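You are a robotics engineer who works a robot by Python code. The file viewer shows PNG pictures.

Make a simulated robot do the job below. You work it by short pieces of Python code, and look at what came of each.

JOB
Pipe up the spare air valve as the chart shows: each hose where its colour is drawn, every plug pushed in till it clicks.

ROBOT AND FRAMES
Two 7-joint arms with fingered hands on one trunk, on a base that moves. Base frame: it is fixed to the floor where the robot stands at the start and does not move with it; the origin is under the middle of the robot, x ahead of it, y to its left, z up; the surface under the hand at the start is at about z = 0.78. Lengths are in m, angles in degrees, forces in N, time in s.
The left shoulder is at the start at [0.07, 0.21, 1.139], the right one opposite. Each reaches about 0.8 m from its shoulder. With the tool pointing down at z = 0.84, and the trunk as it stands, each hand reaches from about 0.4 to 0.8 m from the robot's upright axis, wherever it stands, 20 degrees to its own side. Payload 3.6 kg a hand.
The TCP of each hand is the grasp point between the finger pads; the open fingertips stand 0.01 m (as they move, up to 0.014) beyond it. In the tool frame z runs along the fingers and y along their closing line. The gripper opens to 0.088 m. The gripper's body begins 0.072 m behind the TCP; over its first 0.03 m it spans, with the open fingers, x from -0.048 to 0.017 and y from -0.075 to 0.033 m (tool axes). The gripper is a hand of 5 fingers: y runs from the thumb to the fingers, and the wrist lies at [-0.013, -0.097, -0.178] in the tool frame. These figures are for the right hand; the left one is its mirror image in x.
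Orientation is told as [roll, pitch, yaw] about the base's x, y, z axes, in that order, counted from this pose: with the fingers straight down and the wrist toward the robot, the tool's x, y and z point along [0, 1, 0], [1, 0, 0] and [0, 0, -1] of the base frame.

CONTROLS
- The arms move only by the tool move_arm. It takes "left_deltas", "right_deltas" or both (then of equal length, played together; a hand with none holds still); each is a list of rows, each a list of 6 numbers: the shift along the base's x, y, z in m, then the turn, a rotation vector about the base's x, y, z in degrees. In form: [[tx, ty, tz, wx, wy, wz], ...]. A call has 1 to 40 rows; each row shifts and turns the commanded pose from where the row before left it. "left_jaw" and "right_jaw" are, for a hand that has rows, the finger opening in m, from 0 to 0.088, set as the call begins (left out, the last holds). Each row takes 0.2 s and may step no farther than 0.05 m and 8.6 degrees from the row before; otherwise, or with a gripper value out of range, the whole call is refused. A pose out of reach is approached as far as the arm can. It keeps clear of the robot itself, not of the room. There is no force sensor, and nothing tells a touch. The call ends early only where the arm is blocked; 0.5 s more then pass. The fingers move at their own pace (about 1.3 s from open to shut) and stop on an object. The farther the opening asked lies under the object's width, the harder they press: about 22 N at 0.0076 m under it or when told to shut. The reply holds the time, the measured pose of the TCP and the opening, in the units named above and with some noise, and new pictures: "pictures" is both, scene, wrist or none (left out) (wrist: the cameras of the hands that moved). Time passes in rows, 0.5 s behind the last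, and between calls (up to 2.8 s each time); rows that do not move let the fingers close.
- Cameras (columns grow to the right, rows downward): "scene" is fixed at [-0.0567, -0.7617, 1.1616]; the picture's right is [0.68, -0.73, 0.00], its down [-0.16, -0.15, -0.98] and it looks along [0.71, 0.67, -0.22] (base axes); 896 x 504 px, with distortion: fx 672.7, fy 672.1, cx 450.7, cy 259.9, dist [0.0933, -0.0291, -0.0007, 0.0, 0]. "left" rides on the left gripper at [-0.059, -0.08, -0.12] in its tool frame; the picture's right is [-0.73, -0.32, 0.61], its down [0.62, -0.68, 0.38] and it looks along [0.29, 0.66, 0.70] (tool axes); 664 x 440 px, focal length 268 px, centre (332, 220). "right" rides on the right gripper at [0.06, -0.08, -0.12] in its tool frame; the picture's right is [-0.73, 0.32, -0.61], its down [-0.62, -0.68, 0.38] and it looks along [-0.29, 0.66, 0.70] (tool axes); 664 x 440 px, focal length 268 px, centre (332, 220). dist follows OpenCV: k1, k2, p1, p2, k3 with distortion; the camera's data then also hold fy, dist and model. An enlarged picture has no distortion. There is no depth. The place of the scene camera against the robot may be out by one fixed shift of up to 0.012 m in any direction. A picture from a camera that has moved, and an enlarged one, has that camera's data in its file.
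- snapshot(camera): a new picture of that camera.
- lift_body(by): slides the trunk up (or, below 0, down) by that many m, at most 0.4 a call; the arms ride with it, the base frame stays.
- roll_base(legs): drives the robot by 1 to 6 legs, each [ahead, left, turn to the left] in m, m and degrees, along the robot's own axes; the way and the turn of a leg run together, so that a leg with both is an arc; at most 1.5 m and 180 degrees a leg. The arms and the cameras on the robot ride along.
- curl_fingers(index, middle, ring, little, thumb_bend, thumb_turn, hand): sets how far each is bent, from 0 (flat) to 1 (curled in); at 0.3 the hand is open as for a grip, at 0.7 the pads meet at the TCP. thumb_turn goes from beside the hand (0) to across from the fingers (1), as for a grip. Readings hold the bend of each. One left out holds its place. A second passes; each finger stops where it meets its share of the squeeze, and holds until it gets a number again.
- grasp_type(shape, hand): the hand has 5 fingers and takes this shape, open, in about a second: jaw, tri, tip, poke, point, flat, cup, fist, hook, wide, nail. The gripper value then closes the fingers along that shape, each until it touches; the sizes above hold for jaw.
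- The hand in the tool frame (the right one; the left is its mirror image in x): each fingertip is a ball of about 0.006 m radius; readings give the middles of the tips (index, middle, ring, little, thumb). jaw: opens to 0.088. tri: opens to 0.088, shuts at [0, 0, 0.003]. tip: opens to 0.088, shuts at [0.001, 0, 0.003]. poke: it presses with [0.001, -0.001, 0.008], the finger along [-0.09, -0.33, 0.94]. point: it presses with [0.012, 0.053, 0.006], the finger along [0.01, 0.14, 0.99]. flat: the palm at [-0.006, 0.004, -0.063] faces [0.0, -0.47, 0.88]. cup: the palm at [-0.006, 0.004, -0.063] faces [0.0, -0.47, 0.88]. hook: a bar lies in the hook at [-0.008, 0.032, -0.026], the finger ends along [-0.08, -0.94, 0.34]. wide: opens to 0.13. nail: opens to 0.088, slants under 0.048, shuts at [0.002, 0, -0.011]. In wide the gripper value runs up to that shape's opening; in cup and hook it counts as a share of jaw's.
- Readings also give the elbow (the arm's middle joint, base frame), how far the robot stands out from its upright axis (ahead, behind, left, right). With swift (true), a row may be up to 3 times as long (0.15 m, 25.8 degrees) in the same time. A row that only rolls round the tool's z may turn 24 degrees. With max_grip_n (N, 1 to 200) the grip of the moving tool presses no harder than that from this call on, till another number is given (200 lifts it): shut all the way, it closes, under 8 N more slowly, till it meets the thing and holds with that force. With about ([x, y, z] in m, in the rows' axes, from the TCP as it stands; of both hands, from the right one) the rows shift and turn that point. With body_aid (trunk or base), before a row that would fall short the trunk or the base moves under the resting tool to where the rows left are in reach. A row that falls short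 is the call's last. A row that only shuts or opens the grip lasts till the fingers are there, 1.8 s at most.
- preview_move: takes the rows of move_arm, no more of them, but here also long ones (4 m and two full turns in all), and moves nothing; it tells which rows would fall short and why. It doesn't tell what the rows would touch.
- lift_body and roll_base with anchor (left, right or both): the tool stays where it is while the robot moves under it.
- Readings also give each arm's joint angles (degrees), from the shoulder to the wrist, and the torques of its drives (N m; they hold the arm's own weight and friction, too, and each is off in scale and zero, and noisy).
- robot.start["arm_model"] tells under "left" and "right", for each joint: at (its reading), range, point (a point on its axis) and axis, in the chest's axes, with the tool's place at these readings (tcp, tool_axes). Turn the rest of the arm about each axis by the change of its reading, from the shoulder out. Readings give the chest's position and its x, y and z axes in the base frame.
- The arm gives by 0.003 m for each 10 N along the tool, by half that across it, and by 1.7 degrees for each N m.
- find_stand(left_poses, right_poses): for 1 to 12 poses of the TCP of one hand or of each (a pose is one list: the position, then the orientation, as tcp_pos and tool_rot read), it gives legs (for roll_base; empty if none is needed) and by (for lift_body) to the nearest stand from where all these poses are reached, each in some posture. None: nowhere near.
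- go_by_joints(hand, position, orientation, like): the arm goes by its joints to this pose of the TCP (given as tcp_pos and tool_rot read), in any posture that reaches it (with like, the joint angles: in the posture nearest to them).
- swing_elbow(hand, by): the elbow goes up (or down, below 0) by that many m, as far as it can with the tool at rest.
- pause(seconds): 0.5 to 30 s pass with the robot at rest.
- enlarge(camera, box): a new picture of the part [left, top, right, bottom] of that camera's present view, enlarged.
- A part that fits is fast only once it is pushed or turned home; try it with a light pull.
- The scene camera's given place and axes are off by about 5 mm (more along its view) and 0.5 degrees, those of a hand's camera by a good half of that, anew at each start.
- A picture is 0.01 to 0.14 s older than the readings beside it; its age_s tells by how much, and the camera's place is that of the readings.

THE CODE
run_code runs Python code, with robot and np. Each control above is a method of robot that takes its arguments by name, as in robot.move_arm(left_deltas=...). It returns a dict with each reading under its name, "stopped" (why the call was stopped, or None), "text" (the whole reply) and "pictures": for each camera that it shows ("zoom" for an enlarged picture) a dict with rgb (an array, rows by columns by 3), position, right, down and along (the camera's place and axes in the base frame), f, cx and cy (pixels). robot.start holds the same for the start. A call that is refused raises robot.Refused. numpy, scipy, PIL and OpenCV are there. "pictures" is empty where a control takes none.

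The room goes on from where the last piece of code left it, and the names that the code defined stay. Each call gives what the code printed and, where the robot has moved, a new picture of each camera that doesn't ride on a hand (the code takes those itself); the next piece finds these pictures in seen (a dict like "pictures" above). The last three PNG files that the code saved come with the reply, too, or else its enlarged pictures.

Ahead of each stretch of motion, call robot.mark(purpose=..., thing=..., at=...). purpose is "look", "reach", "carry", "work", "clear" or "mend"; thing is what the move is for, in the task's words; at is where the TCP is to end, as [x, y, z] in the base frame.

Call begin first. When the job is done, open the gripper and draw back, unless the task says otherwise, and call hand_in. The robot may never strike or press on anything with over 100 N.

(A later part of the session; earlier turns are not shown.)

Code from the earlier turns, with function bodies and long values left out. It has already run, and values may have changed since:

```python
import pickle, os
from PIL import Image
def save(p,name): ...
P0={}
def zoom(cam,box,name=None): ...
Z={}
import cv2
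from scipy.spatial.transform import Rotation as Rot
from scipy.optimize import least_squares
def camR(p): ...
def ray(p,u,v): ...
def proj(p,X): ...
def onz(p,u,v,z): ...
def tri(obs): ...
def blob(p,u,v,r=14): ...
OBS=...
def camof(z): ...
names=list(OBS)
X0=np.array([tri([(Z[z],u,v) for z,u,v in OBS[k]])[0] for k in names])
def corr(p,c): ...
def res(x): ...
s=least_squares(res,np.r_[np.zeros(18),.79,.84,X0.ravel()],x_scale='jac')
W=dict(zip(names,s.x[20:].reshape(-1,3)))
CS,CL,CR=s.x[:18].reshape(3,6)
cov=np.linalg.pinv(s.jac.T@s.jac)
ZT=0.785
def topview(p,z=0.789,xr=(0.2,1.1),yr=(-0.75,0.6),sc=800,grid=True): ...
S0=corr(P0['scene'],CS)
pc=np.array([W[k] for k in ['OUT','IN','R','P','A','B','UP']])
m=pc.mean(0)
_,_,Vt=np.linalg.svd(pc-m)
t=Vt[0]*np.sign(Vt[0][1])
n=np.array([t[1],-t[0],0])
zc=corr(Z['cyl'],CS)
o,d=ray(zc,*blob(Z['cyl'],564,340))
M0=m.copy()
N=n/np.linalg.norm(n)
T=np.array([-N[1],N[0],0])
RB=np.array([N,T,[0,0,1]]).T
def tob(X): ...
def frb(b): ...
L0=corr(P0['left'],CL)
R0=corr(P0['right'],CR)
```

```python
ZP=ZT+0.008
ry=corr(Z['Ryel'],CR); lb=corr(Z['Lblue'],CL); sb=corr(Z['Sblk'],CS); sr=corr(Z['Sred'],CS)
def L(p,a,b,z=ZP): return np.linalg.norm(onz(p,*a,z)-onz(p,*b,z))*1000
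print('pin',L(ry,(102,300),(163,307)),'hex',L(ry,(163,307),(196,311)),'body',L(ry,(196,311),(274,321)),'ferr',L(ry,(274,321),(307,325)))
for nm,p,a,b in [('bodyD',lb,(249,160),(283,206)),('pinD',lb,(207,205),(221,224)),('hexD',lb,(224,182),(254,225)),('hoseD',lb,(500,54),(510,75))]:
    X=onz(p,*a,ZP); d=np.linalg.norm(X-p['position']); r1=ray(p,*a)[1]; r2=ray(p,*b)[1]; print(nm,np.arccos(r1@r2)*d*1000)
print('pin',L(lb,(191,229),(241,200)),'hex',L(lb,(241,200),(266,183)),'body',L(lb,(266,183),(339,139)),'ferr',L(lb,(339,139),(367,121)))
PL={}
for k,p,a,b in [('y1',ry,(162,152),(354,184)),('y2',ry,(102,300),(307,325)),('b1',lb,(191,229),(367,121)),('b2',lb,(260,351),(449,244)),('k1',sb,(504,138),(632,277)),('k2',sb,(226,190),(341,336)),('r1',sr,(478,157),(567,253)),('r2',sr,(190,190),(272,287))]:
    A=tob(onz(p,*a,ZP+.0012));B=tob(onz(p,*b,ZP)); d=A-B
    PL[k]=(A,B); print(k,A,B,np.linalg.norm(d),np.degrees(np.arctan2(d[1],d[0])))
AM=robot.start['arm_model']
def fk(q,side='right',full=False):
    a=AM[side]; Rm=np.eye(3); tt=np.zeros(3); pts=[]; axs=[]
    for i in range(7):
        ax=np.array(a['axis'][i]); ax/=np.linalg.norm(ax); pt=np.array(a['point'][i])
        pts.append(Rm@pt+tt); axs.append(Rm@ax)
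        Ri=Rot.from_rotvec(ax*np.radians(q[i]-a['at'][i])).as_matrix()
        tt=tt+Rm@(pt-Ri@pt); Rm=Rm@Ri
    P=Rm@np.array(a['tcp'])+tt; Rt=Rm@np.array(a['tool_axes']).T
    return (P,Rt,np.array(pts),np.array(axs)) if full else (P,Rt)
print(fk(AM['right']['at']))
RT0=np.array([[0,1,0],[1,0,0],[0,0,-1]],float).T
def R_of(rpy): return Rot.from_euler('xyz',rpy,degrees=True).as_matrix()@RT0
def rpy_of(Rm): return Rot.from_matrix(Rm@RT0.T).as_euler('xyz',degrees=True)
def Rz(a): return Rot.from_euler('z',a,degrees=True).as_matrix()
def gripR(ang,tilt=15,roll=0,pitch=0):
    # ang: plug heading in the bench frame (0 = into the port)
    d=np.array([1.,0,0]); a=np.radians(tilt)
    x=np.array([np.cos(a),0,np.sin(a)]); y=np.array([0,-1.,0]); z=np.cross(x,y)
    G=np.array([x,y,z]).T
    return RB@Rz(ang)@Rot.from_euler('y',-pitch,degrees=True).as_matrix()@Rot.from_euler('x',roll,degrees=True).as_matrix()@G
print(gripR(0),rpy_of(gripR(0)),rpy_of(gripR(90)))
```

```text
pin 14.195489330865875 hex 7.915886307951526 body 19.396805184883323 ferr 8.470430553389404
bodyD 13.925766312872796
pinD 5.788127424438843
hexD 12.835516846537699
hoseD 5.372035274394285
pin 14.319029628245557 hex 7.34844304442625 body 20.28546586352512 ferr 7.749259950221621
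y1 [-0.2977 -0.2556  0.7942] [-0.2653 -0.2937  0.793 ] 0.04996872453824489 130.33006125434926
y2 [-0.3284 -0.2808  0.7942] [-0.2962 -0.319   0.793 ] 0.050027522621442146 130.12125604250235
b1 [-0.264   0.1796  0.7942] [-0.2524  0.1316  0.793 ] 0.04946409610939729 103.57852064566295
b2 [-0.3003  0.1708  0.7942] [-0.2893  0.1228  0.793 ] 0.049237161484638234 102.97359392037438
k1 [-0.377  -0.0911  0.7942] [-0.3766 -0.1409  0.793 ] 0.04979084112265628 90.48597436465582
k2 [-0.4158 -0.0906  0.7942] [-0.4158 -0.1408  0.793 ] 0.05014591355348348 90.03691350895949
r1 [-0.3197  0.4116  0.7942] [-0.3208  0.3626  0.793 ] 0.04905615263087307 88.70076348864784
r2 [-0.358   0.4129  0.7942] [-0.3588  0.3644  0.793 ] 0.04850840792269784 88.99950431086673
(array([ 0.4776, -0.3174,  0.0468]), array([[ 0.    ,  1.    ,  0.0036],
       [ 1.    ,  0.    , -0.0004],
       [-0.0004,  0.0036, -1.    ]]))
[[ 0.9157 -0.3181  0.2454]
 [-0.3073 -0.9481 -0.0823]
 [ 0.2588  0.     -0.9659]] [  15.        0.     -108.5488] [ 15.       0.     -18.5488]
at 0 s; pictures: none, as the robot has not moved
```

```python
LIM=np.array(AM['right']['range'])
_ax=np.array(AM['right']['axis']); _ax/=np.linalg.norm(_ax,axis=1)[:,None]; _pt=np.array(AM['right']['point']); _at=np.array(AM['right']['at'])
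_K=[np.array([[0,-a[2],a[1]],[a[2],0,-a[0]],[-a[1],a[0],0]]) for a in _ax]
_U,_,_V=np.linalg.svd(np.array(AM['right']['tool_axes']).T); _TA=_U@_V; _tcp=np.array(AM['right']['tcp'])
def fkf(q):
    Rm=np.eye(3); tt=np.zeros(3); pts=np.zeros((7,3)); axs=np.zeros((7,3))
    for i in range(7):
        pts[i]=Rm@_pt[i]+tt; axs[i]=Rm@_ax[i]; th=np.radians(q[i]-_at[i])
        Ri=np.eye(3)+np.sin(th)*_K[i]+(1-np.cos(th))*_K[i]@_K[i]
        tt=tt+Rm@(_pt[i]-Ri@_pt[i]); Rm=Rm@Ri
    return Rm@_tcp+tt,Rm@_TA,pts,axs
def ik(P,Rt,q0,it=60):
    q=np.array(q0,float); mid=LIM.mean(1); hr=(LIM[:,1]-LIM[:,0])/2
    for k in range(it):
        p,Rm,pts,axs=fkf(q)
        e=np.r_[P-p,0.3*cv2.Rodrigues(Rt@Rm.T)[0].ravel()]
        J=np.vstack([np.cross(axs,p-pts).T,0.3*axs.T])
        Ji=J.T@np.linalg.inv(J@J.T+1e-4*np.eye(6))
        g=-((q-mid)/hr)**5*0.3*(k<it-8)
        dq=Ji@e+(np.eye(7)-Ji@J)@g
        s_=np.abs(dq).max(); dq=dq*min(1,0.3/max(s_,1e-9))
        q=np.clip(q+np.degrees(dq),LIM[:,0],LIM[:,1])
    return q,np.linalg.norm(e),np.minimum(q-LIM[:,0],LIM[:,1]-q).min(),pts
def tochest(P,Rt,bu,bv,hd,cz):
    B=frb([bu,bv,cz]); Rh=Rz(hd); return Rh.T@(P-B),Rh.T@Rt
GD=0.031
def pickpose(k,tilt=15):
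    A,B=PL[k]; d=(A-B); d[2]=0; d/=np.linalg.norm(d); c=A-d*GD; c[2]=ZT+0.0115
    return frb(c),gripR(np.degrees(np.arctan2(d[1],d[0])),tilt)
def inspose(k,back=0,tilt=15,roll=0):
    b=tob(W[k])+[-0.017-back,0,0.004]; return frb(b),gripR(0,tilt,roll)
q0=np.array(AM['right']['at'])
def test(bu,bv,hd,cz,poses):
    print('stand',bu,bv,hd,cz)
    for nm,(P,Rt) in poses:
        q,e,mg,pts=ik(*tochest(P,Rt,bu,bv,hd,cz),q0)
        print('  ',nm,np.round(q),'err %.4f margin %.0f'%(e,mg),'elbow',np.round(pts[3],2))
ps=[('y1',pickpose('y1')),('UP',inspose('UP')),('UP-',inspose('UP',.05)),('y2',pickpose('y2')),('B',inspose('B')),('B-',inspose('B',.05))]
test(-0.847,-0.192,0.2,1.138,ps)
test(-0.77,-0.05,0.2,1.138,ps)
test(-0.77,0.0,0.2,1.138,ps)
test(-0.77,-0.05,0.2,1.05,ps)
```

```text
stand -0.847 -0.192 0.2 1.138
   y1 [-66. 125.  31.  99. 125.  -6.  -9.] err 0.0726 margin 0 elbow [ 0.25 -0.45  0.05]
   UP [-66. 147.  28.  36. 106. -65. 132.] err 0.3516 margin 0 elbow [ 0.32 -0.36  0.09]
   UP- [-66. 147.  29.  44. 102. -66. 138.] err 0.2452 margin 0 elbow [ 0.32 -0.37  0.09]
   y2 [-63. 128.  14. 105.  74.   5.  45.] err 0.0000 margin 3 elbow [ 0.25 -0.45  0.06]
   B [-66. 147.  38.  38. 104. -75. 149.] err 0.4863 margin 0 elbow [ 0.32 -0.36  0.09]
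   B- [-66. 147.  41.  43. 101. -77. 153.] err 0.4065 margin 0 elbow [ 0.32 -0.36  0.09]
stand -0.77 -0.05 0.2 1.138
   y1 [-26.  64.  14. 107.  88. -51. -17.] err 0.0000 margin 30 elbow [ 0.04 -0.49 -0.13]
   UP [-66. 147.  15.  50. 105. -55. 132.] err 0.1525 margin 0 elbow [ 0.32 -0.37  0.08]
   UP- [-66. 144.  15.  67.  93. -56. 145.] err 0.0660 margin 0 elbow [ 0.31 -0.38  0.08]
   y2 [-35.  55.  27. 111.  86. -58. -22.] err 0.0000 margin 23 elbow [-0.01 -0.47 -0.15]
   B [-66. 147.  34.  52.  97. -72. 148.] err 0.2495 margin 0 elbow [ 0.32 -0.36  0.09]
   B- [-66. 147.  36.  65.  92. -74. 157.] err 0.1847 margin 0 elbow [ 0.32 -0.36  0.09]
stand -0.77 0.0 0.2 1.138
   y1 [-31.  61.  23. 102.  93. -57. -28.] err 0.0000 margin 24 elbow [ 0.02 -0.48 -0.13]
   UP [-66. 145.  12.  47. 107. -52. 126.] err 0.1584 margin 0 elbow [ 0.31 -0.38  0.08]
   UP- [-66. 140.  12.  65.  93. -52. 140.] err 0.0621 margin 0 elbow [ 0.3  -0.4   0.07]
   y2 [-38.  54.  33. 104.  92. -62. -32.] err 0.0000 margin 19 elbow [-0.02 -0.47 -0.15]
   B [-66. 147.  31.  52.  98. -68. 145.] err 0.2130 margin 0 elbow [ 0.32 -0.36  0.09]
   B- [-66. 147.  31.  67.  92. -70. 155.] err 0.1426 margin 0 elbow [ 0.32 -0.36  0.09]
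stand -0.77 -0.05 0.2 1.05
   y1 [-31.  67.  30. 115.  91. -61.  -9.] err 0.0000 margin 20 elbow [ 0.03 -0.5  -0.1 ]
   UP [-66. 146.  20.  51. 102. -64. 126.] err 0.0495 margin 0 elbow [ 0.32 -0.37  0.08]
   UP- [-60. 140.  18.  72.  91. -66. 139.] err 0.0000 margin 6 elbow [ 0.29 -0.4   0.1 ]
   y2 [-39.  59.  42. 118.  91. -67. -13.] err 0.0000 margin 14 elbow [-0.   -0.48 -0.12]
   B [-66. 147.  40.  50.  95. -81. 141.] err 0.1890 margin 0 elbow [ 0.32 -0.36  0.09]
   B- [-66. 147.  41.  65.  92. -81. 151.] err 0.1135 margin 0 elbow [ 0.32 -0.36  0.09]
at 0 s; pictures: none, as the robot has not moved
```

```python
SH=_pt[1].copy(); WR0=_pt[5].copy()
def rotm(i,th): return np.eye(3)+np.sin(th)*_K[i]+(1-np.cos(th))*_K[i]@_K[i]
def three(Rm,i0):
    # solve rot(a,t1)rot(b,t2)rot(c,t3)=Rm
    a,b,c=_ax[i0:i0+3]; w=Rm@c; out=[]
    A=a@c-(a@b)*(b@c); Bq=a@np.cross(b,c); Cq=a@w-(a@b)*(b@c); h=np.hypot(A,Bq)
    if abs(Cq)>h: return out
    for s_ in(1,-1):
        t2=np.arctan2(Bq,A)+s_*np.arccos(Cq/h); v=rotm(i0+1,t2)@c
        vp=v-a*(a@v); wp=w-a*(a@w); t1=np.arctan2(a@np.cross(vp,wp),vp@wp)
        R3=(rotm(i0,t1)@rotm(i0+1,t2)).T@Rm
        t3=np.arctan2((R3[2,1]-R3[1,2])*c[0]+(R3[0,2]-R3[2,0])*c[1]+(R3[1,0]-R3[0,1])*c[2],np.trace(R3)-1)
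        q=np.degrees([t1,t2,t3])+_at[i0:i0+3]; mid=LIM[i0:i0+3].mean(1); out.append((q-mid+180)%360-180+mid)
    return out
_q4=np.linspace(2,144,143); _w4=np.array([_pt[3]+rotm(3,np.radians(q-_at[3]))@(WR0-_pt[3]) for q in _q4]); _d4=np.linalg.norm(_w4-SH,axis=1)
print(_d4[[0,10,20,30,40,60,100,142]])
def allik(P,Rt,step=10):
    Rtot=Rt@_TA.T; Wp=P+Rtot@(WR0-_tcp); d=np.linalg.norm(Wp-SH); i0=_d4.argmax()
    if d>_d4.max() or d<_d4[-1]: return []
    q4=np.interp(-d,-_d4[i0:],_q4[i0:]); R4=rotm(3,np.radians(q4-_at[3])); w=_pt[3]+R4@(WR0-_pt[3])-SH
    w/=np.linalg.norm(w); e=(Wp-SH)/d; ax=np.cross(w,e); Ra=Rot.from_rotvec(ax/np.linalg.norm(ax)*np.arccos(np.clip(w@e,-1,1))).as_matrix(); out=[]
    for sw in np.arange(0,360,step):
        Rs=cv2.Rodrigues(e*np.radians(sw))[0]@Ra
        for a in three(Rs,0):
            if (a<LIM[:3,0]).any() or (a>LIM[:3,1]).any(): continue
            for b in three((Rs@R4).T@Rtot,4):
                q=np.r_[a,q4,b]; mg=np.minimum(q-LIM[:,0],LIM[:,1]-q).min()
                if mg>0: out.append((mg,q,SH+Rs@(_pt[3]-SH)))
    return out
for nm,(P,Rt) in ps:
    print(nm)
    for mg,q,el in allik(*tochest(P,Rt,-0.77,-0.05,0.2,1.138),20): print('   ',np.round(q),round(mg),np.round(el,2))
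```

```text
[0.5988 0.6007 0.5981 0.5908 0.5791 0.5426 0.4217 0.2406]
y1
    [-48.  85.  18. 107. -73.  29. 159.] 13 [ 0.07 -0.52 -0.03]
    [-48.  85.  18. 107. 107. -29. -21.] 18 [ 0.07 -0.52 -0.03]
    [-30.  70.  12. 107. -88.  45. 163.] 9 [ 0.04 -0.5  -0.1 ]
    [-30.  70.  12. 107.  92. -45. -17.] 36 [ 0.04 -0.5  -0.1 ]
    [-21.  54.  17. 107. -99.  61. 162.] 10 [ 0.03 -0.46 -0.17]
    [-21.  54.  17. 107.  81. -61. -18.] 20 [ 0.03 -0.46 -0.17]
    [ -13.   40.   24.  107. -108.   77.  158.] 4 [ 0.04 -0.41 -0.23]
    [-13.  40.  24. 107.  72. -77. -22.] 4 [ 0.04 -0.41 -0.23]
    [103.   8. 136. 107. 109.  78.  43.] 3 [ 0.36 -0.28  0.05]
    [ 103.    8.  136.  107.  -71.  -78. -137.] 3 [ 0.36 -0.28  0.05]
    [113.  21. 145. 107.  99.  62.  39.] 2 [ 0.34 -0.33  0.09]
    [ 113.   21.  145.  107.  -81.  -62. -141.] 2 [ 0.34 -0.33  0.09]
    [-58. 146. -26. 107.  88.  45.  37.] 1 [ 0.29 -0.39  0.11]
    [ -58.  146.  -26.  107.  -92.  -45. -143.] 1 [ 0.29 -0.39  0.11]
    [-50. 131. -19. 107.  73.  29.  42.] 16 [ 0.23 -0.45  0.11]
    [ -50.  131.  -19.  107. -107.  -29. -138.] 16 [ 0.23 -0.45  0.11]
    [-42. 116. -14. 107.  39.  15.  66.] 24 [ 0.17 -0.49  0.08]
    [ -42.  116.  -14.  107. -141.  -15. -114.] 23 [ 0.17 -0.49  0.08]
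    [-31. 101. -12. 107. -37.  15. 133.] 35 [ 0.12 -0.51  0.03]
    [-31. 101. -12. 107. 143. -15. -47.] 21 [ 0.12 -0.51  0.03]
UP
    [  75.   42.  -89.   41. -131.   78.  -58.] 3 [ 0.31 -0.39 -0.06]
    [ 75.  42. -89.  41.  49. -78. 122.] 3 [ 0.31 -0.39 -0.06]
    [ 55.  17.  18.  41. 139.  80. -90.] 1 [ 0.32 -0.31 -0.14]
    [ 55.  17.  18.  41. -41. -80.  90.] 1 [ 0.32 -0.31 -0.14]
    [ 58.  11.  36.  41. 121.  75. -95.] 6 [ 0.33 -0.28 -0.14]
    [ 58.  11.  36.  41. -59. -75.  85.] 6 [ 0.33 -0.28 -0.14]
    [ 63.   6.  54.  41. 103.  68. -97.] 13 [ 0.34 -0.27 -0.12]
    [ 63.   6.  54.  41. -77. -68.  83.] 13 [ 0.34 -0.27 -0.12]
    [ 69.   3.  73.  41.  85.  61. -98.] 20 [ 0.36 -0.25 -0.1 ]
    [ 69.   3.  73.  41. -95. -61.  82.] 20 [ 0.36 -0.25 -0.1 ]
    [ 76.   2.  91.  41.  65.  54. -96.] 25 [ 0.36 -0.25 -0.08]
    [  76.    2.   91.   41. -115.  -54.   84.] 25 [ 0.36 -0.25 -0.08]
    [ 82.   3. 110.  41.  43.  49. -90.] 26 [ 0.37 -0.26 -0.05]
    [  82.    3.  110.   41. -137.  -49.   90.] 26 [ 0.37 -0.26 -0.05]
    [ 88.   7. 128.  41.  18.  45. -82.] 19 [ 0.37 -0.27 -0.03]
    [  88.    7.  128.   41. -162.  -45.   98.] 2 [ 0.37 -0.27 -0.03]
    [ 93.  12. 146.  41.  -8.  44. -72.] 1 [ 0.37 -0.29 -0.01]
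    [  91.   37. -136.   41.  -96.   65.  -52.] 11 [ 0.33 -0.38 -0.02]
    [  91.   37. -136.   41.   84.  -65.  128.] 11 [ 0.33 -0.38 -0.02]
    [  83.   40. -113.   41. -114.   72.  -54.] 9 [ 0.32 -0.39 -0.04]
    [  83.   40. -113.   41.   66.  -72.  126.] 9 [ 0.32 -0.39 -0.04]
UP-
    [  52.   -2.   50.   66.  112.   74. -110.] 7 [ 0.32 -0.22 -0.17]
    [ 52.  -2.  50.  66. -68. -74.  70.] 7 [ 0.32 -0.22 -0.17]
    [  61.   -8.   68.   66.   97.   63. -113.] 15 [ 0.34 -0.2  -0.14]
    [ 61.  -8.  68.  66. -83. -63.  67.] 15 [ 0.34 -0.2  -0.14]
    [  72.  -10.   87.   66.   80.   52. -112.] 13 [ 0.36 -0.19 -0.09]
    [  72.  -10.   87.   66. -100.  -52.   68.] 13 [ 0.36 -0.19 -0.09]
    [  83.   -9.  105.   66.   60.   41. -107.] 14 [ 0.37 -0.19 -0.05]
    [  83.   -9.  105.   66. -120.  -41.   73.] 14 [ 0.37 -0.19 -0.05]
    [ 92.  -5. 123.  66.  33.  33. -94.] 18 [ 0.38 -0.21 -0.  ]
    [  92.   -5.  123.   66. -147.  -33.   86.] 17 [ 0.38 -0.21 -0.  ]
    [100.   3. 141.  66.  -1.  30. -73.] 6 [ 0.37 -0.24  0.03]
    [  93.   50. -126.   66. -114.   74.  -40.] 7 [ 0.28 -0.43 -0.  ]
    [  93.   50. -126.   66.   66.  -74.  140.] 7 [ 0.28 -0.43 -0.  ]
y2
    [ 104.  101. -135.  111.  -71.   30.  153.] 12 [ 0.03 -0.51 -0.03]
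    [ 104.  101. -135.  111.  109.  -30.  -27.] 12 [ 0.03 -0.51 -0.03]
    [-45.  65.  27. 111. -86.  46. 158.] 14 [ 0.   -0.49 -0.1 ]
    [-45.  65.  27. 111.  94. -46. -22.] 21 [ 0.   -0.49 -0.1 ]
    [-31.  51.  27. 111. -97.  63. 158.] 14 [-0.01 -0.46 -0.17]
    [-31.  51.  27. 111.  83. -63. -22.] 18 [-0.01 -0.46 -0.17]
    [ -21.   37.   32.  111. -106.   79.  154.] 2 [ 0.01 -0.41 -0.23]
    [-21.  37.  32. 111.  74. -79. -26.] 2 [ 0.01 -0.41 -0.23]
    [103.  13. 134. 111. 107.  80.  37.] 1 [ 0.36 -0.3   0.05]
    [ 103.   13.  134.  111.  -73.  -80. -143.] 1 [ 0.36 -0.3   0.05]
    [114.  25. 143. 111.  97.  63.  33.] 4 [ 0.32 -0.36  0.09]
    [ 114.   25.  143.  111.  -83.  -63. -147.] 4 [ 0.32 -0.36  0.09]
    [-55. 142. -31. 111.  86.  47.  33.] 5 [ 0.27 -0.41  0.11]
    [ -55.  142.  -31.  111.  -94.  -47. -147.] 5 [ 0.27 -0.41  0.11]
    [-44. 128. -27. 111.  71.  30.  38.] 19 [ 0.21 -0.46  0.11]
    [ -44.  128.  -27.  111. -109.  -30. -142.] 19 [ 0.21 -0.46  0.11]
    [-30. 113. -28. 111.  37.  16.  63.] 33 [ 0.14 -0.5   0.08]
    [ -30.  113.  -28.  111. -143.  -16. -117.] 21 [ 0.14 -0.5   0.08]
    [  6. 100. -50. 111. -36.  16. 127.] 33 [ 0.08 -0.52  0.03]
    [  6. 100. -50. 111. 144. -16. -53.] 20 [ 0.08 -0.52  0.03]
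B
B-
    [ 61. -22.  54.  54.  89.  77. -86.] 1 [ 0.33 -0.12 -0.13]
    [ 61. -22.  54.  54. -91. -77.  94.] 1 [ 0.33 -0.12 -0.13]
    [ 96. -17. 140.  54.   4.  51. -59.] 6 [ 0.37 -0.14  0.01]
    [  97.   16. -146.   54.  -84.   74.  -29.] 1 [ 0.37 -0.28  0.02]
    [  97.   16. -146.   54.   96.  -74.  151.] 1 [ 0.37 -0.28  0.02]
at 0 s; pictures: none, as the robot has not moved
```

```python
import time
t0=time.time()
def best(P,Rt,st,branch=1):
    s_=[x for x in allik(*tochest(P,Rt,*st),10) if (x[1][4]>-20 and x[1][5]<10 and -100<x[1][2]<60) or branch==0]
    if not s_: return -1,None
    x=max(s_,key=lambda x:min(x[0],99)); return x[0],x[1]
for roll in [0,20,35,50]:
  for hd in [0,-18.5]:
    for cz in [1.05,1.14,1.25]:
      for bu in [-0.75,-0.68]:
        row=[best(*inspose('UP',0,15,roll),(bu,-0.362+dv,hd,cz))[0] for dv in [0,.1,.2,.3,.4,.5,.6]]
        print(roll,hd,cz,bu,np.round(row))
print(time.time()-t0)
a=zoom('scene',[170,340,400,504],'z1.png'); a=zoom('scene',[0,120,200,504],'z2.png')
```

```text
0 0 1.05 -0.75 [-1. -1. -1.  0.  1. 12. -1.]
0 0 1.05 -0.68 [-1. -1.  1.  9. 18. 18. 16.]
0 0 1.14 -0.75 [-1. -1. -1. -1. 10. -1. -1.]
0 0 1.14 -0.68 [-1. -1. -1. -1.  2. 13. 27.]
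0 0 1.25 -0.75 [-1. -1. -1. 18. -1. -1. -1.]
0 0 1.25 -0.68 [-1. -1. -1.  6. 13. 30. -1.]
0 -18.5 1.05 -0.75 [-1 -1 -1 -1 -1 -1 -1]
0 -18.5 1.05 -0.68 [-1. -1. -1. -1. -1.  7. -1.]
0 -18.5 1.14 -0.75 [-1 -1 -1 -1 -1 -1 -1]
0 -18.5 1.14 -0.68 [-1. -1. -1. -1.  5. 15. -1.]
0 -18.5 1.25 -0.75 [-1 -1 -1 -1 -1 -1 -1]
0 -18.5 1.25 -0.68 [-1. -1. -1. 10. 18. -1. -1.]
20 0 1.05 -0.75 [-1. -1.  0.  4.  5. -1. -1.]
20 0 1.05 -0.68 [-1.  1.  9. 18. 23. 17. -1.]
20 0 1.14 -0.75 [ 1.  0.  6.  9. 16. -1. -1.]
20 0 1.14 -0.68 [-1. -1.  0.  8. 11. 19. -1.]
20 0 1.25 -0.75 [-1. 17. 19. 24. -1. -1. -1.]
20 0 1.25 -0.68 [ 4. 10. 13. 21. 29. 18. -1.]
20 -18.5 1.05 -0.75 [-1 -1 -1 -1 -1 -1 -1]
20 -18.5 1.05 -0.68 [-1. -1. -1. -1.  2. 10. -1.]
20 -18.5 1.14 -0.75 [-1 -1 -1 -1 -1 -1 -1]
20 -18.5 1.14 -0.68 [-1. -1.  3.  6. 13. -1. -1.]
20 -18.5 1.25 -0.75 [-1 -1 -1 -1 -1 -1 -1]
20 -18.5 1.25 -0.68 [-1. 15. 16. 19. -1. -1. -1.]
35 0 1.05 -0.75 [ 3.  3.  3.  7.  7. -1. -1.]
35 0 1.05 -0.68 [-1.  6. 14. 20. 22.  8. -1.]
35 0 1.14 -0.75 [ 9. 10. 15. 18. -1. -1. -1.]
35 0 1.14 -0.68 [ 9. 10. 10. 16. 20. 17. -1.]
35 0 1.25 -0.75 [-1. 25. 26. -1. -1. -1. -1.]
35 0 1.25 -0.68 [16. 21. 24. 29. 31. -1. -1.]
35 -18.5 1.05 -0.75 [-1 -1 -1 -1 -1 -1 -1]
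35 -18.5 1.05 -0.68 [ 2.  2.  1.  6.  5. -1. -1.]
35 -18.5 1.14 -0.75 [-1 -1 -1 -1 -1 -1 -1]
35 -18.5 1.14 -0.68 [ 8.  8. 12. 12. 15. -1. -1.]
35 -18.5 1.25 -0.75 [-1 -1 -1 -1 -1 -1 -1]
35 -18.5 1.25 -0.68 [-1. 23. 24. 27. -1. -1. -1.]
50 0 1.05 -0.75 [14. 12.  9.  8. -1. -1. -1.]
50 0 1.05 -0.68 [10.  9. 16. 21. 13. -1. -1.]
50 0 1.14 -0.75 [19. 23. 20. 17. -1. -1. -1.]
50 0 1.14 -0.68 [16. 22. 26. 20. 17. -1. -1.]
50 0 1.25 -0.75 [-1. 28. 18. -1. -1. -1. -1.]
50 0 1.25 -0.68 [24. 32. 37. 35. -1. -1. -1.]
50 -18.5 1.05 -0.75 [-1 -1 -1 -1 -1 -1 -1]
50 -18.5 1.05 -0.68 [13. 11. 14.  9.  4. -1. -1.]
50 -18.5 1.14 -0.75 [-1 -1 -1 -1 -1 -1 -1]
50 -18.5 1.14 -0.68 [18. 22. 19. 19. -1. -1. -1.]
50 -18.5 1.25 -0.75 [-1 -1 -1 -1 -1 -1 -1]
50 -18.5 1.25 -0.68 [-1. 30. 28. -1. -1. -1. -1.]
3.999667167663574
at 0 s; pictures: z1.png, z2.png
```

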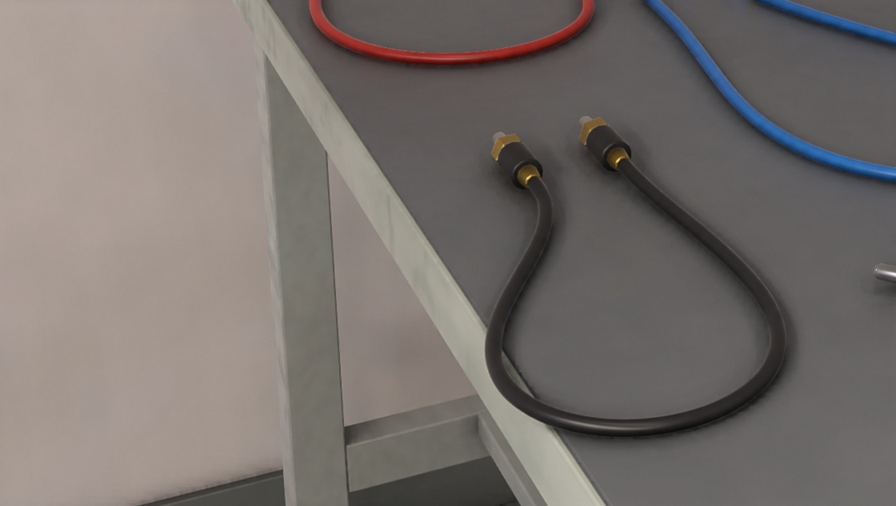

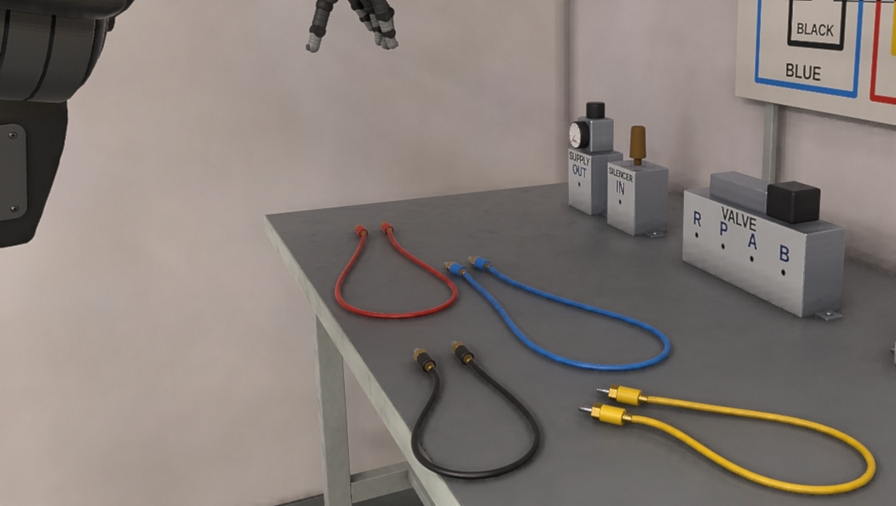

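```python
a=corr(zoom('left',[300,360,420,440],'z1.png'),CL)
b=corr(zoom('scene',[380,0,620,280],'z2.png'),CS)
c=corr(zoom('left',[0,0,400,265],'z3.png'),CL)
print([tob(onz(L0,u,v,0)) for u,v in [(338,390),(341,438)]])
print([tob(onz(R0,u,v,0)) for u,v in [(420,336),(486,428)]])
# wall corner: vertical line seen by scene and left
o1,d1=ray(S0,415,100); 
for uv in [(0,76),(100,133),(185,175)]:
    o2,d2=ray(L0,*uv); t_=np.linalg.solve(np.array([d1[:2],-d2[:2]]).T,(o2-o1)[:2]); print(tob(o2+t_[1]*d2))
print(tob(onz(S0,190,503,0)),tob(onz(S0,232,494,0)))
```

```text
[array([-0.4789,  0.941 ,  0.    ]), array([-0.6563,  0.9435,  0.    ])]
[array([ 0.9727, -1.4943,  0.    ]), array([ 0.9674, -2.3731,  0.    ])]
[0.2025 0.84   1.3683]
[0.2275 0.892  1.1679]
[0.223  0.8827 0.9146]
[-0.4475  1.0482  0.    ] [-0.3311  1.0349  0.    ]
at 0 s; pictures: z1.png, z2.png, z3.png
```

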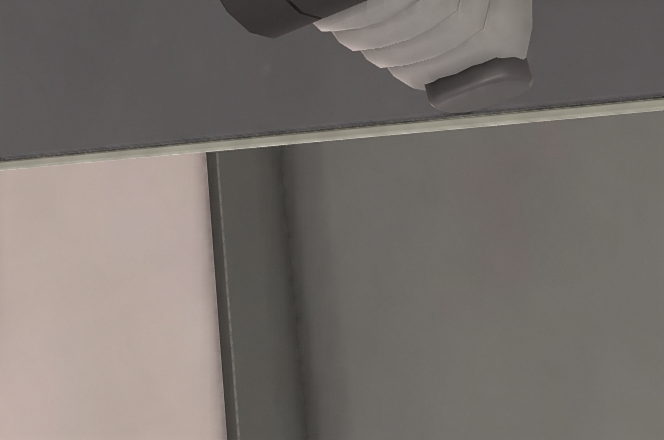

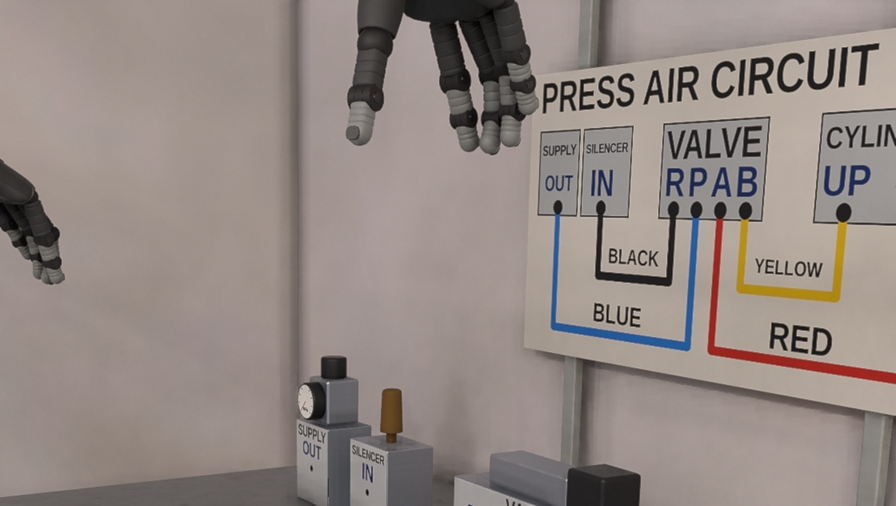

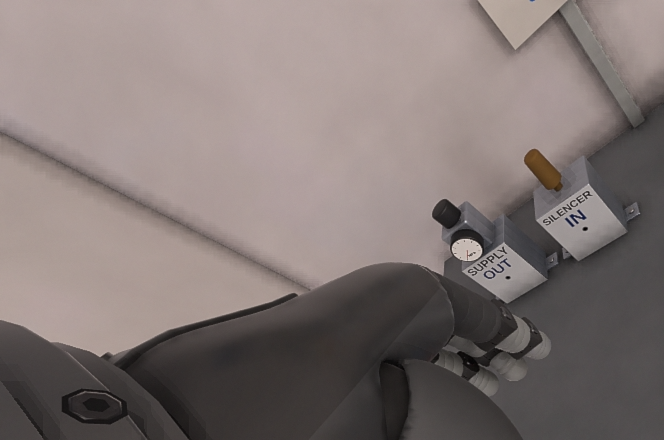

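```python
for hd in [0,15]:
  for cz in [1.2,1.27,1.34]:
    for bu in [-0.72,-0.67]:
      print('hd',hd,'cz',cz,'bu',bu)
      for roll in [20,30,45,60]:
        row=[min(best(*inspose('UP',bk,15,roll),(bu,-0.362+dv,hd,cz))[0] for bk in (-0.005,0.06)) for dv in [-.2,-.1,0,.1,.2,.3,.4,.5]]
        print('    roll',roll,np.round(row))
      for k in ['y1','k2','b1']:
        P,Rt=pickpose(k); v=tob(P)[1]
        print('    pick',k,np.round([best(P,Rt,(bu,v+dv,hd,cz))[0] for dv in [-.2,-.1,0,.1,.2,.3,.4,.5]]))
```

```text
hd 0 cz 1.2 bu -0.72
    roll 20 [-1. -1. -1.  1.  3. 12. 21. -1.]
    roll 30 [-1. -1.  8.  9. 17. 19. 25. -1.]
    roll 45 [-1. 11. 14. 22. 24. 24. -1. -1.]
    roll 60 [-1. 19. 23. 32. 30. 20. -1. -1.]
    pick y1 [34. 36. 29. 27. 32. 25. 22. 16.]
    pick k2 [-1. -1.  7.  2.  4. 14. 15.  7.]
    pick b1 [16. 18. 26. 23. 26. 36. 27. 26.]
hd 0 cz 1.2 bu -0.67
    roll 20 [-1. -1. -1. -1.  2. 12. 21. 27.]
    roll 30 [-1. -1.  1.  5. 11. 19. 24. 25.]
    roll 45 [ 4.  4.  7. 15. 26. 28. 26. -1.]
    roll 60 [12. 12. 17. 26. 38. 32. -1. -1.]
    pick y1 [29. 28. 20. 19. 24. 19. 17. 14.]
    pick k2 [-1. -1. -1. -1.  2. 12. 11. -1.]
    pick b1 [10. 11. 18. 15. 19. 24. 22. 21.]
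hd 0 cz 1.27 bu -0.72
    roll 20 [-1. -1. -1. 10. 13. 22. -1. -1.]
    roll 30 [-1. -1. 12. 15. 22. 29. -1. -1.]
    roll 45 [-1. -1. 19. 26. 35. -1. -1. -1.]
    roll 60 [-1. -1. 30. 36. 23. -1. -1. -1.]
    pick y1 [42. 46. 41. 40. 45. 35. 33. 11.]
    pick k2 [-1. -1. 11. 16. 16. 21. 22. 20.]
    pick b1 [26. 26. 34. 35. 39. 35. 33. 34.]
hd 0 cz 1.27 bu -0.67
    roll 20 [-1. -1.  1.  3. 11. 17. 31. -1.]
    roll 30 [-1.  3.  4.  8. 16. 29. 33. -1.]
    roll 45 [-1. 10. 12. 19. 29. 37. 22. -1.]
    roll 60 [-1. 20. 23. 33. 42. 30. -1. -1.]
    pick y1 [36. 40. 33. 31. 37. 27. 25. 18.]
    pick k2 [-1. -1. -1. 11. 10. 15. 20. 17.]
    pick b1 [20. 23. 28. 28. 31. 29. 27. 28.]
hd 0 cz 1.34 bu -0.72
    roll 20 [-1 -1 -1 -1 -1 -1 -1 -1]
    roll 30 [-1 -1 -1 -1 -1 -1 -1 -1]
    roll 45 [-1 -1 -1 -1 -1 -1 -1 -1]
    roll 60 [-1 -1 -1 -1 -1 -1 -1 -1]
    pick y1 [36. 53. 56. 55. 60. 45. 28. -1.]
    pick k2 [ 8.  5. 11. 27. 20. 24. 27. 27.]
    pick b1 [31. 37. 42. 50. 54. 64. 45. -1.]
hd 0 cz 1.34 bu -0.67
    roll 20 [-1. -1. -1.  9. 15. 24. 24. -1.]
    roll 30 [-1. -1. 10. 14. 21. 34. -1. -1.]
    roll 45 [-1. -1. 19. 26. 36. 27. -1. -1.]
    roll 60 [-1. -1. 32. 40. 30. -1. -1. -1.]
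    pick y1 [38. 49. 48. 47. 52. 36. 33. -1.]
    pick k2 [ 0. -1.  5. 16. 16. 19. 24. 24.]
    pick b1 [30. 34. 40. 43. 47. 46. 35. 31.]
hd 15 cz 1.2 bu -0.72
    roll 20 [-1. -1. -1. -1.  9. 18. 30. -1.]
    roll 30 [-1. -1.  2.  9. 17. 28. 30. -1.]
    roll 45 [ 5.  5.  9. 20. 30. 30. 19. -1.]
    roll 60 [12. 13. 21. 34. 37. 26. -1. -1.]
    pick y1 [33. 26. 20. 22. 20. 14.  9.  7.]
    pick k2 [-1. -1.  2. -1.  4.  4. -1. -1.]
    pick b1 [13. 16. 17. 17. 22. 21. 17. 15.]
hd 15 cz 1.2 bu -0.67
    roll 20 [-1. -1. -1. -1.  9. 17. 35. 36.]
    roll 30 [-1. -1. -1.  5. 14. 25. 41. 34.]
    roll 45 [-1. -1.  4. 15. 24. 41. 26. -1.]
    roll 60 [ 6.  9. 17. 28. 38. 20. 17. -1.]
    pick y1 [24. 19. 13. 14. 15. 13.  8.  5.]
    pick k2 [-1. -1. -1. -1. -1.  0. -1. -1.]
    pick b1 [10. 12. 11. 10. 17. 17.  5.  4.]
hd 15 cz 1.27 bu -0.72
    roll 20 [-1. -1.  2.  7. 14. 26. 37. -1.]
    roll 30 [-1.  5.  6. 14. 22. 36. 23. -1.]
    roll 45 [-1. 10. 15. 23. 37. 38. -1. -1.]
    roll 60 [19. 21. 28. 40. 37. -1. -1. -1.]
    pick y1 [39. 38. 33. 34. 26. 21. 17. -1.]
    pick k2 [-1. -1.  9.  9.  8. 12.  7.  4.]
    pick b1 [22. 24. 30. 30. 30. 26. 24. 23.]
hd 15 cz 1.27 bu -0.67
    roll 20 [-1. -1. -1.  1.  9. 20. 30. 28.]
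    roll 30 [-1. -1. -1.  8. 17. 26. 43. -1.]
    roll 45 [ 5.  4.  9. 18. 30. 29. 25. -1.]
    roll 60 [14. 16. 23. 34. 46. 30. -1. -1.]
    pick y1 [33. 31. 26. 27. 22. 18. 13. 10.]
    pick k2 [-1. -1. -1.  1.  1.  5.  5.  3.]
    pick b1 [20. 24. 24. 23. 25. 24. 20. 19.]
hd 15 cz 1.34 bu -0.72
    roll 20 [-1. -1.  8. 11. 19. 29. -1. -1.]
    roll 30 [-1. -1. 13. 19. 28. 27. -1. -1.]
    roll 45 [-1. -1. 22. 30. 35. -1. -1. -1.]
    roll 60 [-1. -1. 34. 32. -1. -1. -1. -1.]
    pick y1 [49. 53. 48. 49. 31. 28. 25. -1.]
    pick k2 [-1. -1.  9. 15. 13. 17. 20. 20.]
    pick b1 [33. 36. 44. 45. 34. 34. 31. -1.]
hd 15 cz 1.34 bu -0.67
    roll 20 [-1.  1.  1.  5. 14. 24. 38. -1.]
    roll 30 [-1.  4.  7. 14. 23. 34. 30. -1.]
    roll 45 [-1. 13. 17. 24. 36. 43. -1. -1.]
    roll 60 [23. 25. 30. 41. 44. -1. -1. -1.]
    pick y1 [42. 46. 41. 35. 26. 24. 21. -1.]
    pick k2 [-1. -1. -1.  8.  7. 12. 13. 14.]
    pick b1 [30. 36. 40. 35. 29. 29. 28. -1.]
at 0 s; pictures: none, as the robot has not moved
```

```python
from scipy.spatial.transform import Slerp
def pose_of(r,side='right'): return np.array(r[side+'_tcp_pos']),R_of(r[side+'_tool_rot'])
def delta(a,b): return list(map(float,np.r_[b[0]-a[0],np.degrees(Rot.from_matrix(b[1]@a[1].T).as_rotvec())]))
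def emul(pose,st):
    P,Rt=tochest(*pose,*st); return P+np.array(robot.start['chest position']),Rt
cur=pose_of(robot.start)
st=(-0.69,-0.02,0.0,1.28)
def up(p,h): return (p[0]+[0,0,h],p[1])
seq=[up(pickpose('y1'),.08),pickpose('y1'),up(pickpose('y1'),.06),inspose('UP',.06,15,30),inspose('UP',-.005,15,30),up(inspose('UP',.05,15,30),.05),up(pickpose('y2'),.08),pickpose('y2'),up(pickpose('y2'),.06),inspose('B',.06,15,40),inspose('B',-.005,15,40)]
seq=[cur]+[emul(p,st) for p in seq]
rows=[delta(a,b) for a,b in zip(seq[:-1],seq[1:])]
r=robot.preview_move(right_deltas=rows); print(r['text']); print({k:v for k,v in r.items() if k not in('text','pictures')})
# left parking pose in chest axes
def leftpose(wr,head,pit):
    Rm=Rz(head)@Rot.from_euler('y',-(52.8-pit),degrees=True).as_matrix()@RT0
    return np.array(wr)-Rm@np.array([0.013,-0.097,-0.178]),Rm
LP=leftpose([0.43,0.20,-0.22],-52,22); print(LP[0],rpy_of(LP[1]))
r=robot.preview_move(left_deltas=[delta(pose_of(robot.start,'left'),(LP[0]+np.array(robot.start['chest position']),LP[1]))]); print(r['text'])
```

```text
every row is in reach
right fingertips at the last pose, as now bent (base frame): [[0.596, -0.378, 0.66], [0.584, -0.372, 0.656], [0.57, -0.367, 0.656], [0.553, -0.368, 0.666], [0.615, -0.304, 0.724]]
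{'stopped': None, 'every row is in reach': '', 'right fingertips at the last pose, as now bent (base frame)': [[0.596, -0.378, 0.66], [0.584, -0.372, 0.656], [0.57, -0.367, 0.656], [0.553, -0.368, 0.666], [0.615, -0.304, 0.724]]}
[ 0.5272  0.0545 -0.3232] [  0.  -30.8 -52. ]
every row is in reach
left fingertips at the last pose, as now bent (base frame): [[0.55, 0.017, 0.84], [0.562, 0.025, 0.84], [0.572, 0.035, 0.842], [0.576, 0.05, 0.855], [0.502, 0.088, 0.79]]
at 0 s; pictures: scene
```

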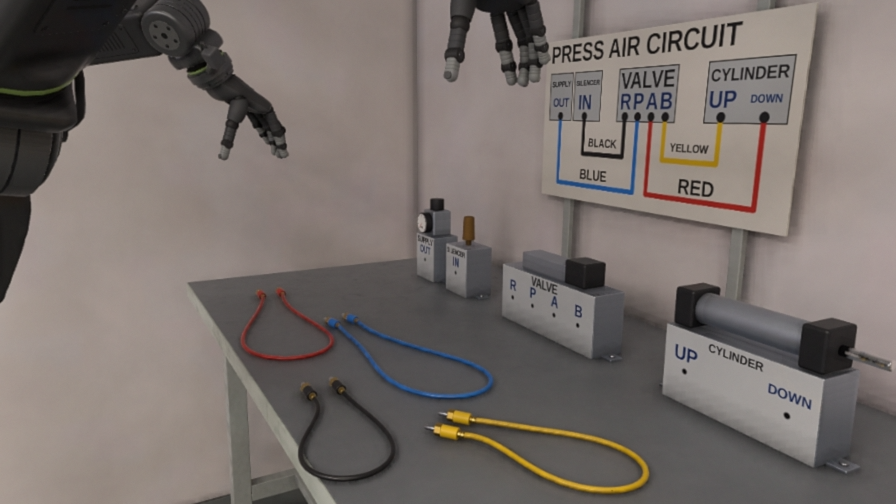

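```python
def prev(st,items):
    seq=[]
    for it in items:
        if it[0] in PL: seq+=[up(pickpose(it[0]),.06),pickpose(it[0]),up(pickpose(it[0]),.06)]
        else: seq+=[inspose(it[0],.06,15,it[1]),inspose(it[0],-.006,15,it[1])]
    seq=[cur]+[emul(p,st) for p in seq]
    rows=[delta(a,b) for a,b in zip(seq[:-1],seq[1:])]
    print(st,items,robot.preview_move(right_deltas=rows)['text'].split('right fingertips')[0])
for st in [(-0.69,0.33,0,1.28),(-0.68,0.36,0,1.28)]:
    prev(st,[('b1',),('P',25),('b2',),('OUT',48)])
    prev(st,[('k1',),('R',25),('k2',),('IN',38)])
    prev(st,[('r1',)])
prev((-0.69,-0.17,0,1.28),[('b1',),('DOWN',25)])
prev((-0.69,0.25,0,1.28),[('b2',),('A',22)])
prev((-0.69,0.0,0,1.28),[('y1',),('UP',25),('y2',),('B',30)])
prev((-0.69,0.03,0,1.28),[('y1',),('UP',20),('y2',),('B',25)])
```

```text
(-0.69, 0.33, 0, 1.28) [('b1',), ('P', 25), ('b2',), ('OUT', 48)] every row is in reach

(-0.69, 0.33, 0, 1.28) [('k1',), ('R', 25), ('k2',), ('IN', 38)] right hand would fall short: row 4, 5, 6, 9, 10 (row 4: joint 5 at its end (1 is at the shoulder); short by 0.199 m and 56.0 degrees; another posture of the arm reaches the last pose; with body_aid the robot looks for a place from which the rows are in reach)

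(-0.69, 0.33, 0, 1.28) [('r1',)] right hand would fall short: row 1, 2, 3 (row 1: joint 1, 2 at its end (1 is at the shoulder); short by 0.152 m and 7.0 degrees; another posture of the arm reaches the last pose; with body_aid the robot looks for a place from which the rows are in reach)

(-0.68, 0.36, 0, 1.28) [('b1',), ('P', 25), ('b2',), ('OUT', 48)] every row is in reach

(-0.68, 0.36, 0, 1.28) [('k1',), ('R', 25), ('k2',), ('IN', 38)] right hand would fall short: row 4, 5, 6, 9, 10 (row 4: joint 1, 5 at its end (1 is at the shoulder); short by 0.124 m and 34.0 degrees; another posture of the arm reaches the last pose; with body_aid the robot looks for a place from which the rows are in reach)

(-0.68, 0.36, 0, 1.28) [('r1',)] right hand would fall short: row 1, 2, 3 (row 1: joint 4 at its end (1 is at the shoulder); short by 0.245 m and 11.0 degrees; another posture of the arm reaches the last pose; with body_aid the robot looks for a place from which the rows are in reach)

(-0.69, -0.17, 0, 1.28) [('b1',), ('DOWN', 25)] right hand would fall short: row 1, 2, 3, 4, 5 (row 1: joint 1, 2 at its end (1 is at the shoulder); short by 0.325 m and 8.0 degrees; another posture of the arm reaches the last pose; with body_aid the robot looks for a place from which the rows are in reach)

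(-0.69, 0.25, 0, 1.28) [('b2',), ('A', 22)] right hand would fall short: row 1, 2, 3, 4, 5 (row 1: joint 1 at its end (1 is at the shoulder); short by 0.063 m and 2.0 degrees; another posture of the arm reaches the last pose; with body_aid the robot looks for a place from which the rows are in reach)

(-0.69, 0.0, 0, 1.28) [('y1',), ('UP', 25), ('y2',), ('B', 30)] every row is in reach

(-0.69, 0.03, 0, 1.28) [('y1',), ('UP', 20), ('y2',), ('B', 25)] every row is in reach
at 0 s; pictures: scene
```

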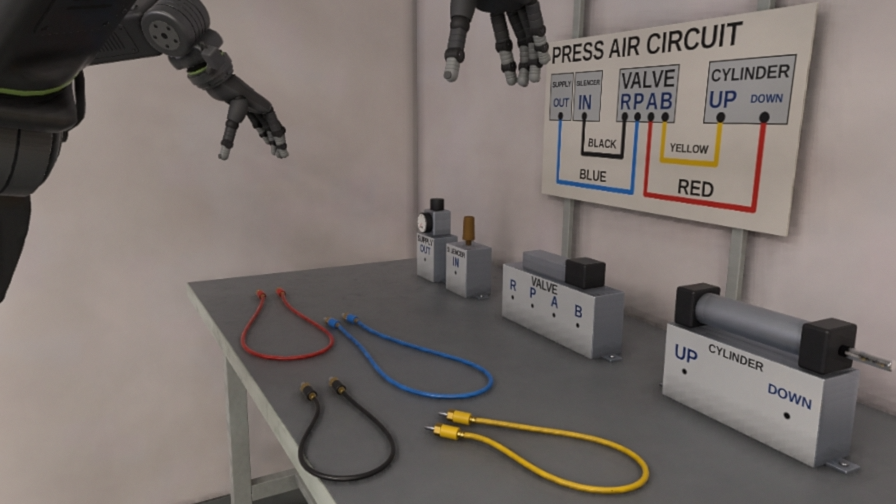

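```python
def show(r,keys=('time_s','right_tcp_pos','right_tool_rot','right_finger_gap','right_joint angles','robot x, y, heading','chest position','stopped')):
    print({k:r.get(k) for k in keys})
def goto_stand(bu,bv,r,hd=0.0):
    x,y,h=r['robot x, y, heading']; d=Rz(h).T@(frb([bu,bv,0])-[x,y,0])
    return robot.roll_base(legs=[[float(d[0]),float(d[1]),float(hd-h) if abs(hd-h)>1 else 0.0]])
robot.mark(purpose='reach',thing='yellow hose, first plug',at=pickpose('y1')[0].tolist())
r=robot.lift_body(by=0.14); show(r)
r=goto_stand(-0.69,0.0,r); print(r['text']); LAST=r
```

```text
{'time_s': 2.4, 'right_tcp_pos': [0.4836, -0.32, 1.3222], 'right_tool_rot': [0.0, 0.1, 0.0], 'right_finger_gap': 0.0876, 'right_joint angles': [-8.6, 124.3, 29.2, 106.8, 108.1, -63.8, 34.0], 'robot x, y, heading': [0.0017, 0.0, 0.2], 'chest position': [0.0027, -0.0016, 1.2774], 'stopped': None}
time_s: 5.1
left_tcp_pos: [0.7222, 0.3004, 1.2228]
left_tool_rot: [0.0, 0.1, 0.1]
left_finger_gap: 0.0878
left_shape: jaw
left_bend: [0.3, 0.3, 0.3, 0.3, 0.3, 0.97]
left_fingertips: [[-0.0049, 0.048, 0.0023], [0.0091, 0.0497, 0.0031], [0.0229, 0.0496, -0.0005], [0.036, 0.049, -0.0158], [0.0002, -0.0498, 0.0005]]
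left_joint angles: [111.9, 51.3, -92.8, 115.8, 75.0, -81.2, 66.0]
left_joint torques: [11.56, -1.85, 4.9, -0.59, -0.6, 0.13, 0.04]
left_elbow: [0.479, 0.5612, 1.354]
right_tcp_pos: [0.6928, -0.1866, 1.3238]
right_tool_rot: [0.1, 0.1, 0.1]
right_finger_gap: 0.0876
right_shape: jaw
right_bend: [0.3, 0.3, 0.3, 0.3, 0.3, 0.97]
right_fingertips: [[0.0051, 0.0486, 0.0023], [-0.0095, 0.05, 0.0033], [-0.0227, 0.0495, -0.0003], [-0.0364, 0.0477, -0.0155], [0.0, -0.0502, 0.0002]]
right_joint angles: [-8.5, 124.3, 29.2, 106.8, 108.2, -63.8, 34.0]
right_joint torques: [6.04, 9.17, 5.32, -3.51, -0.12, 0.51, -0.12]
right_elbow: [0.333, -0.3248, 1.4587]
trunk travel left (down, up): [-0.814, 0.126]
robot x, y, heading: [0.2101, 0.1312, 0.1]
stands out: [0.578, 0.267, 0.494, 0.534]
chest position: [0.2119, 0.13, 1.2772]
chest axes: [[1.0, 0.0026, -0.0015], [-0.0026, 1.0, 0.0006], [0.0015, -0.0006, 1.0]]
at 5 s; pictures: scene
```

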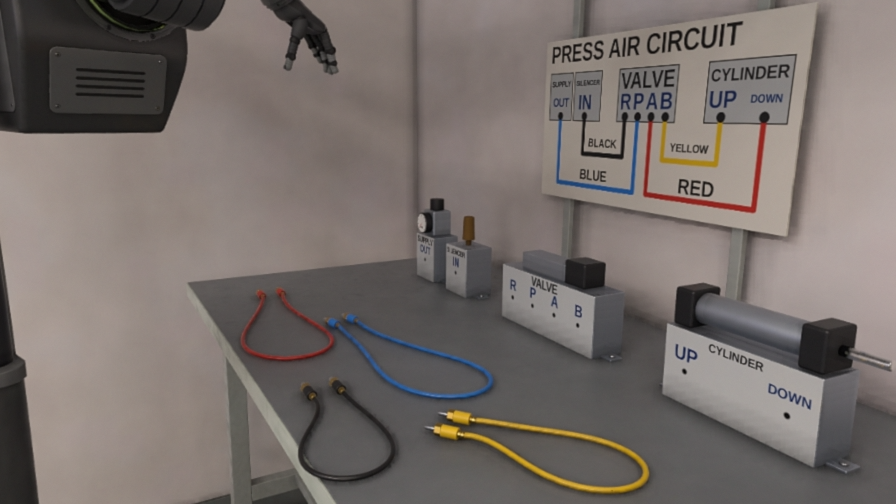

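```python
for i in range(3):
    r=robot.snapshot(camera='right'); p=r['pictures']['right']; print(p['position'],p['along'],list(r.keys()))
V1={'right':p}
V1['left']=robot.snapshot(camera='left')['pictures']['left']
save(V1['right'],'a.png'); save(V1['left'],'b.png')
print(pose_of(LAST)[1].T@(p['position']-pose_of(LAST)[0]))
print(pose_of(robot.start)[1].T@(P0['right']['position']-pose_of(robot.start)[0]))
```

```text
[ 0.6135 -0.1283  1.4431] [ 0.6561 -0.2894 -0.697 ] ['stopped', 'text', 'taken', 'pictures']
[ 0.6135 -0.1283  1.4431] [ 0.6561 -0.2894 -0.697 ] ['stopped', 'text', 'taken', 'pictures']
[ 0.6135 -0.1283  1.4431] [ 0.6561 -0.2894 -0.697 ] ['stopped', 'text', 'taken', 'pictures']
[ 0.0586 -0.0794 -0.1191]
[ 0.0602 -0.0793 -0.1197]
at 5 s; pictures: a.png, b.png
```

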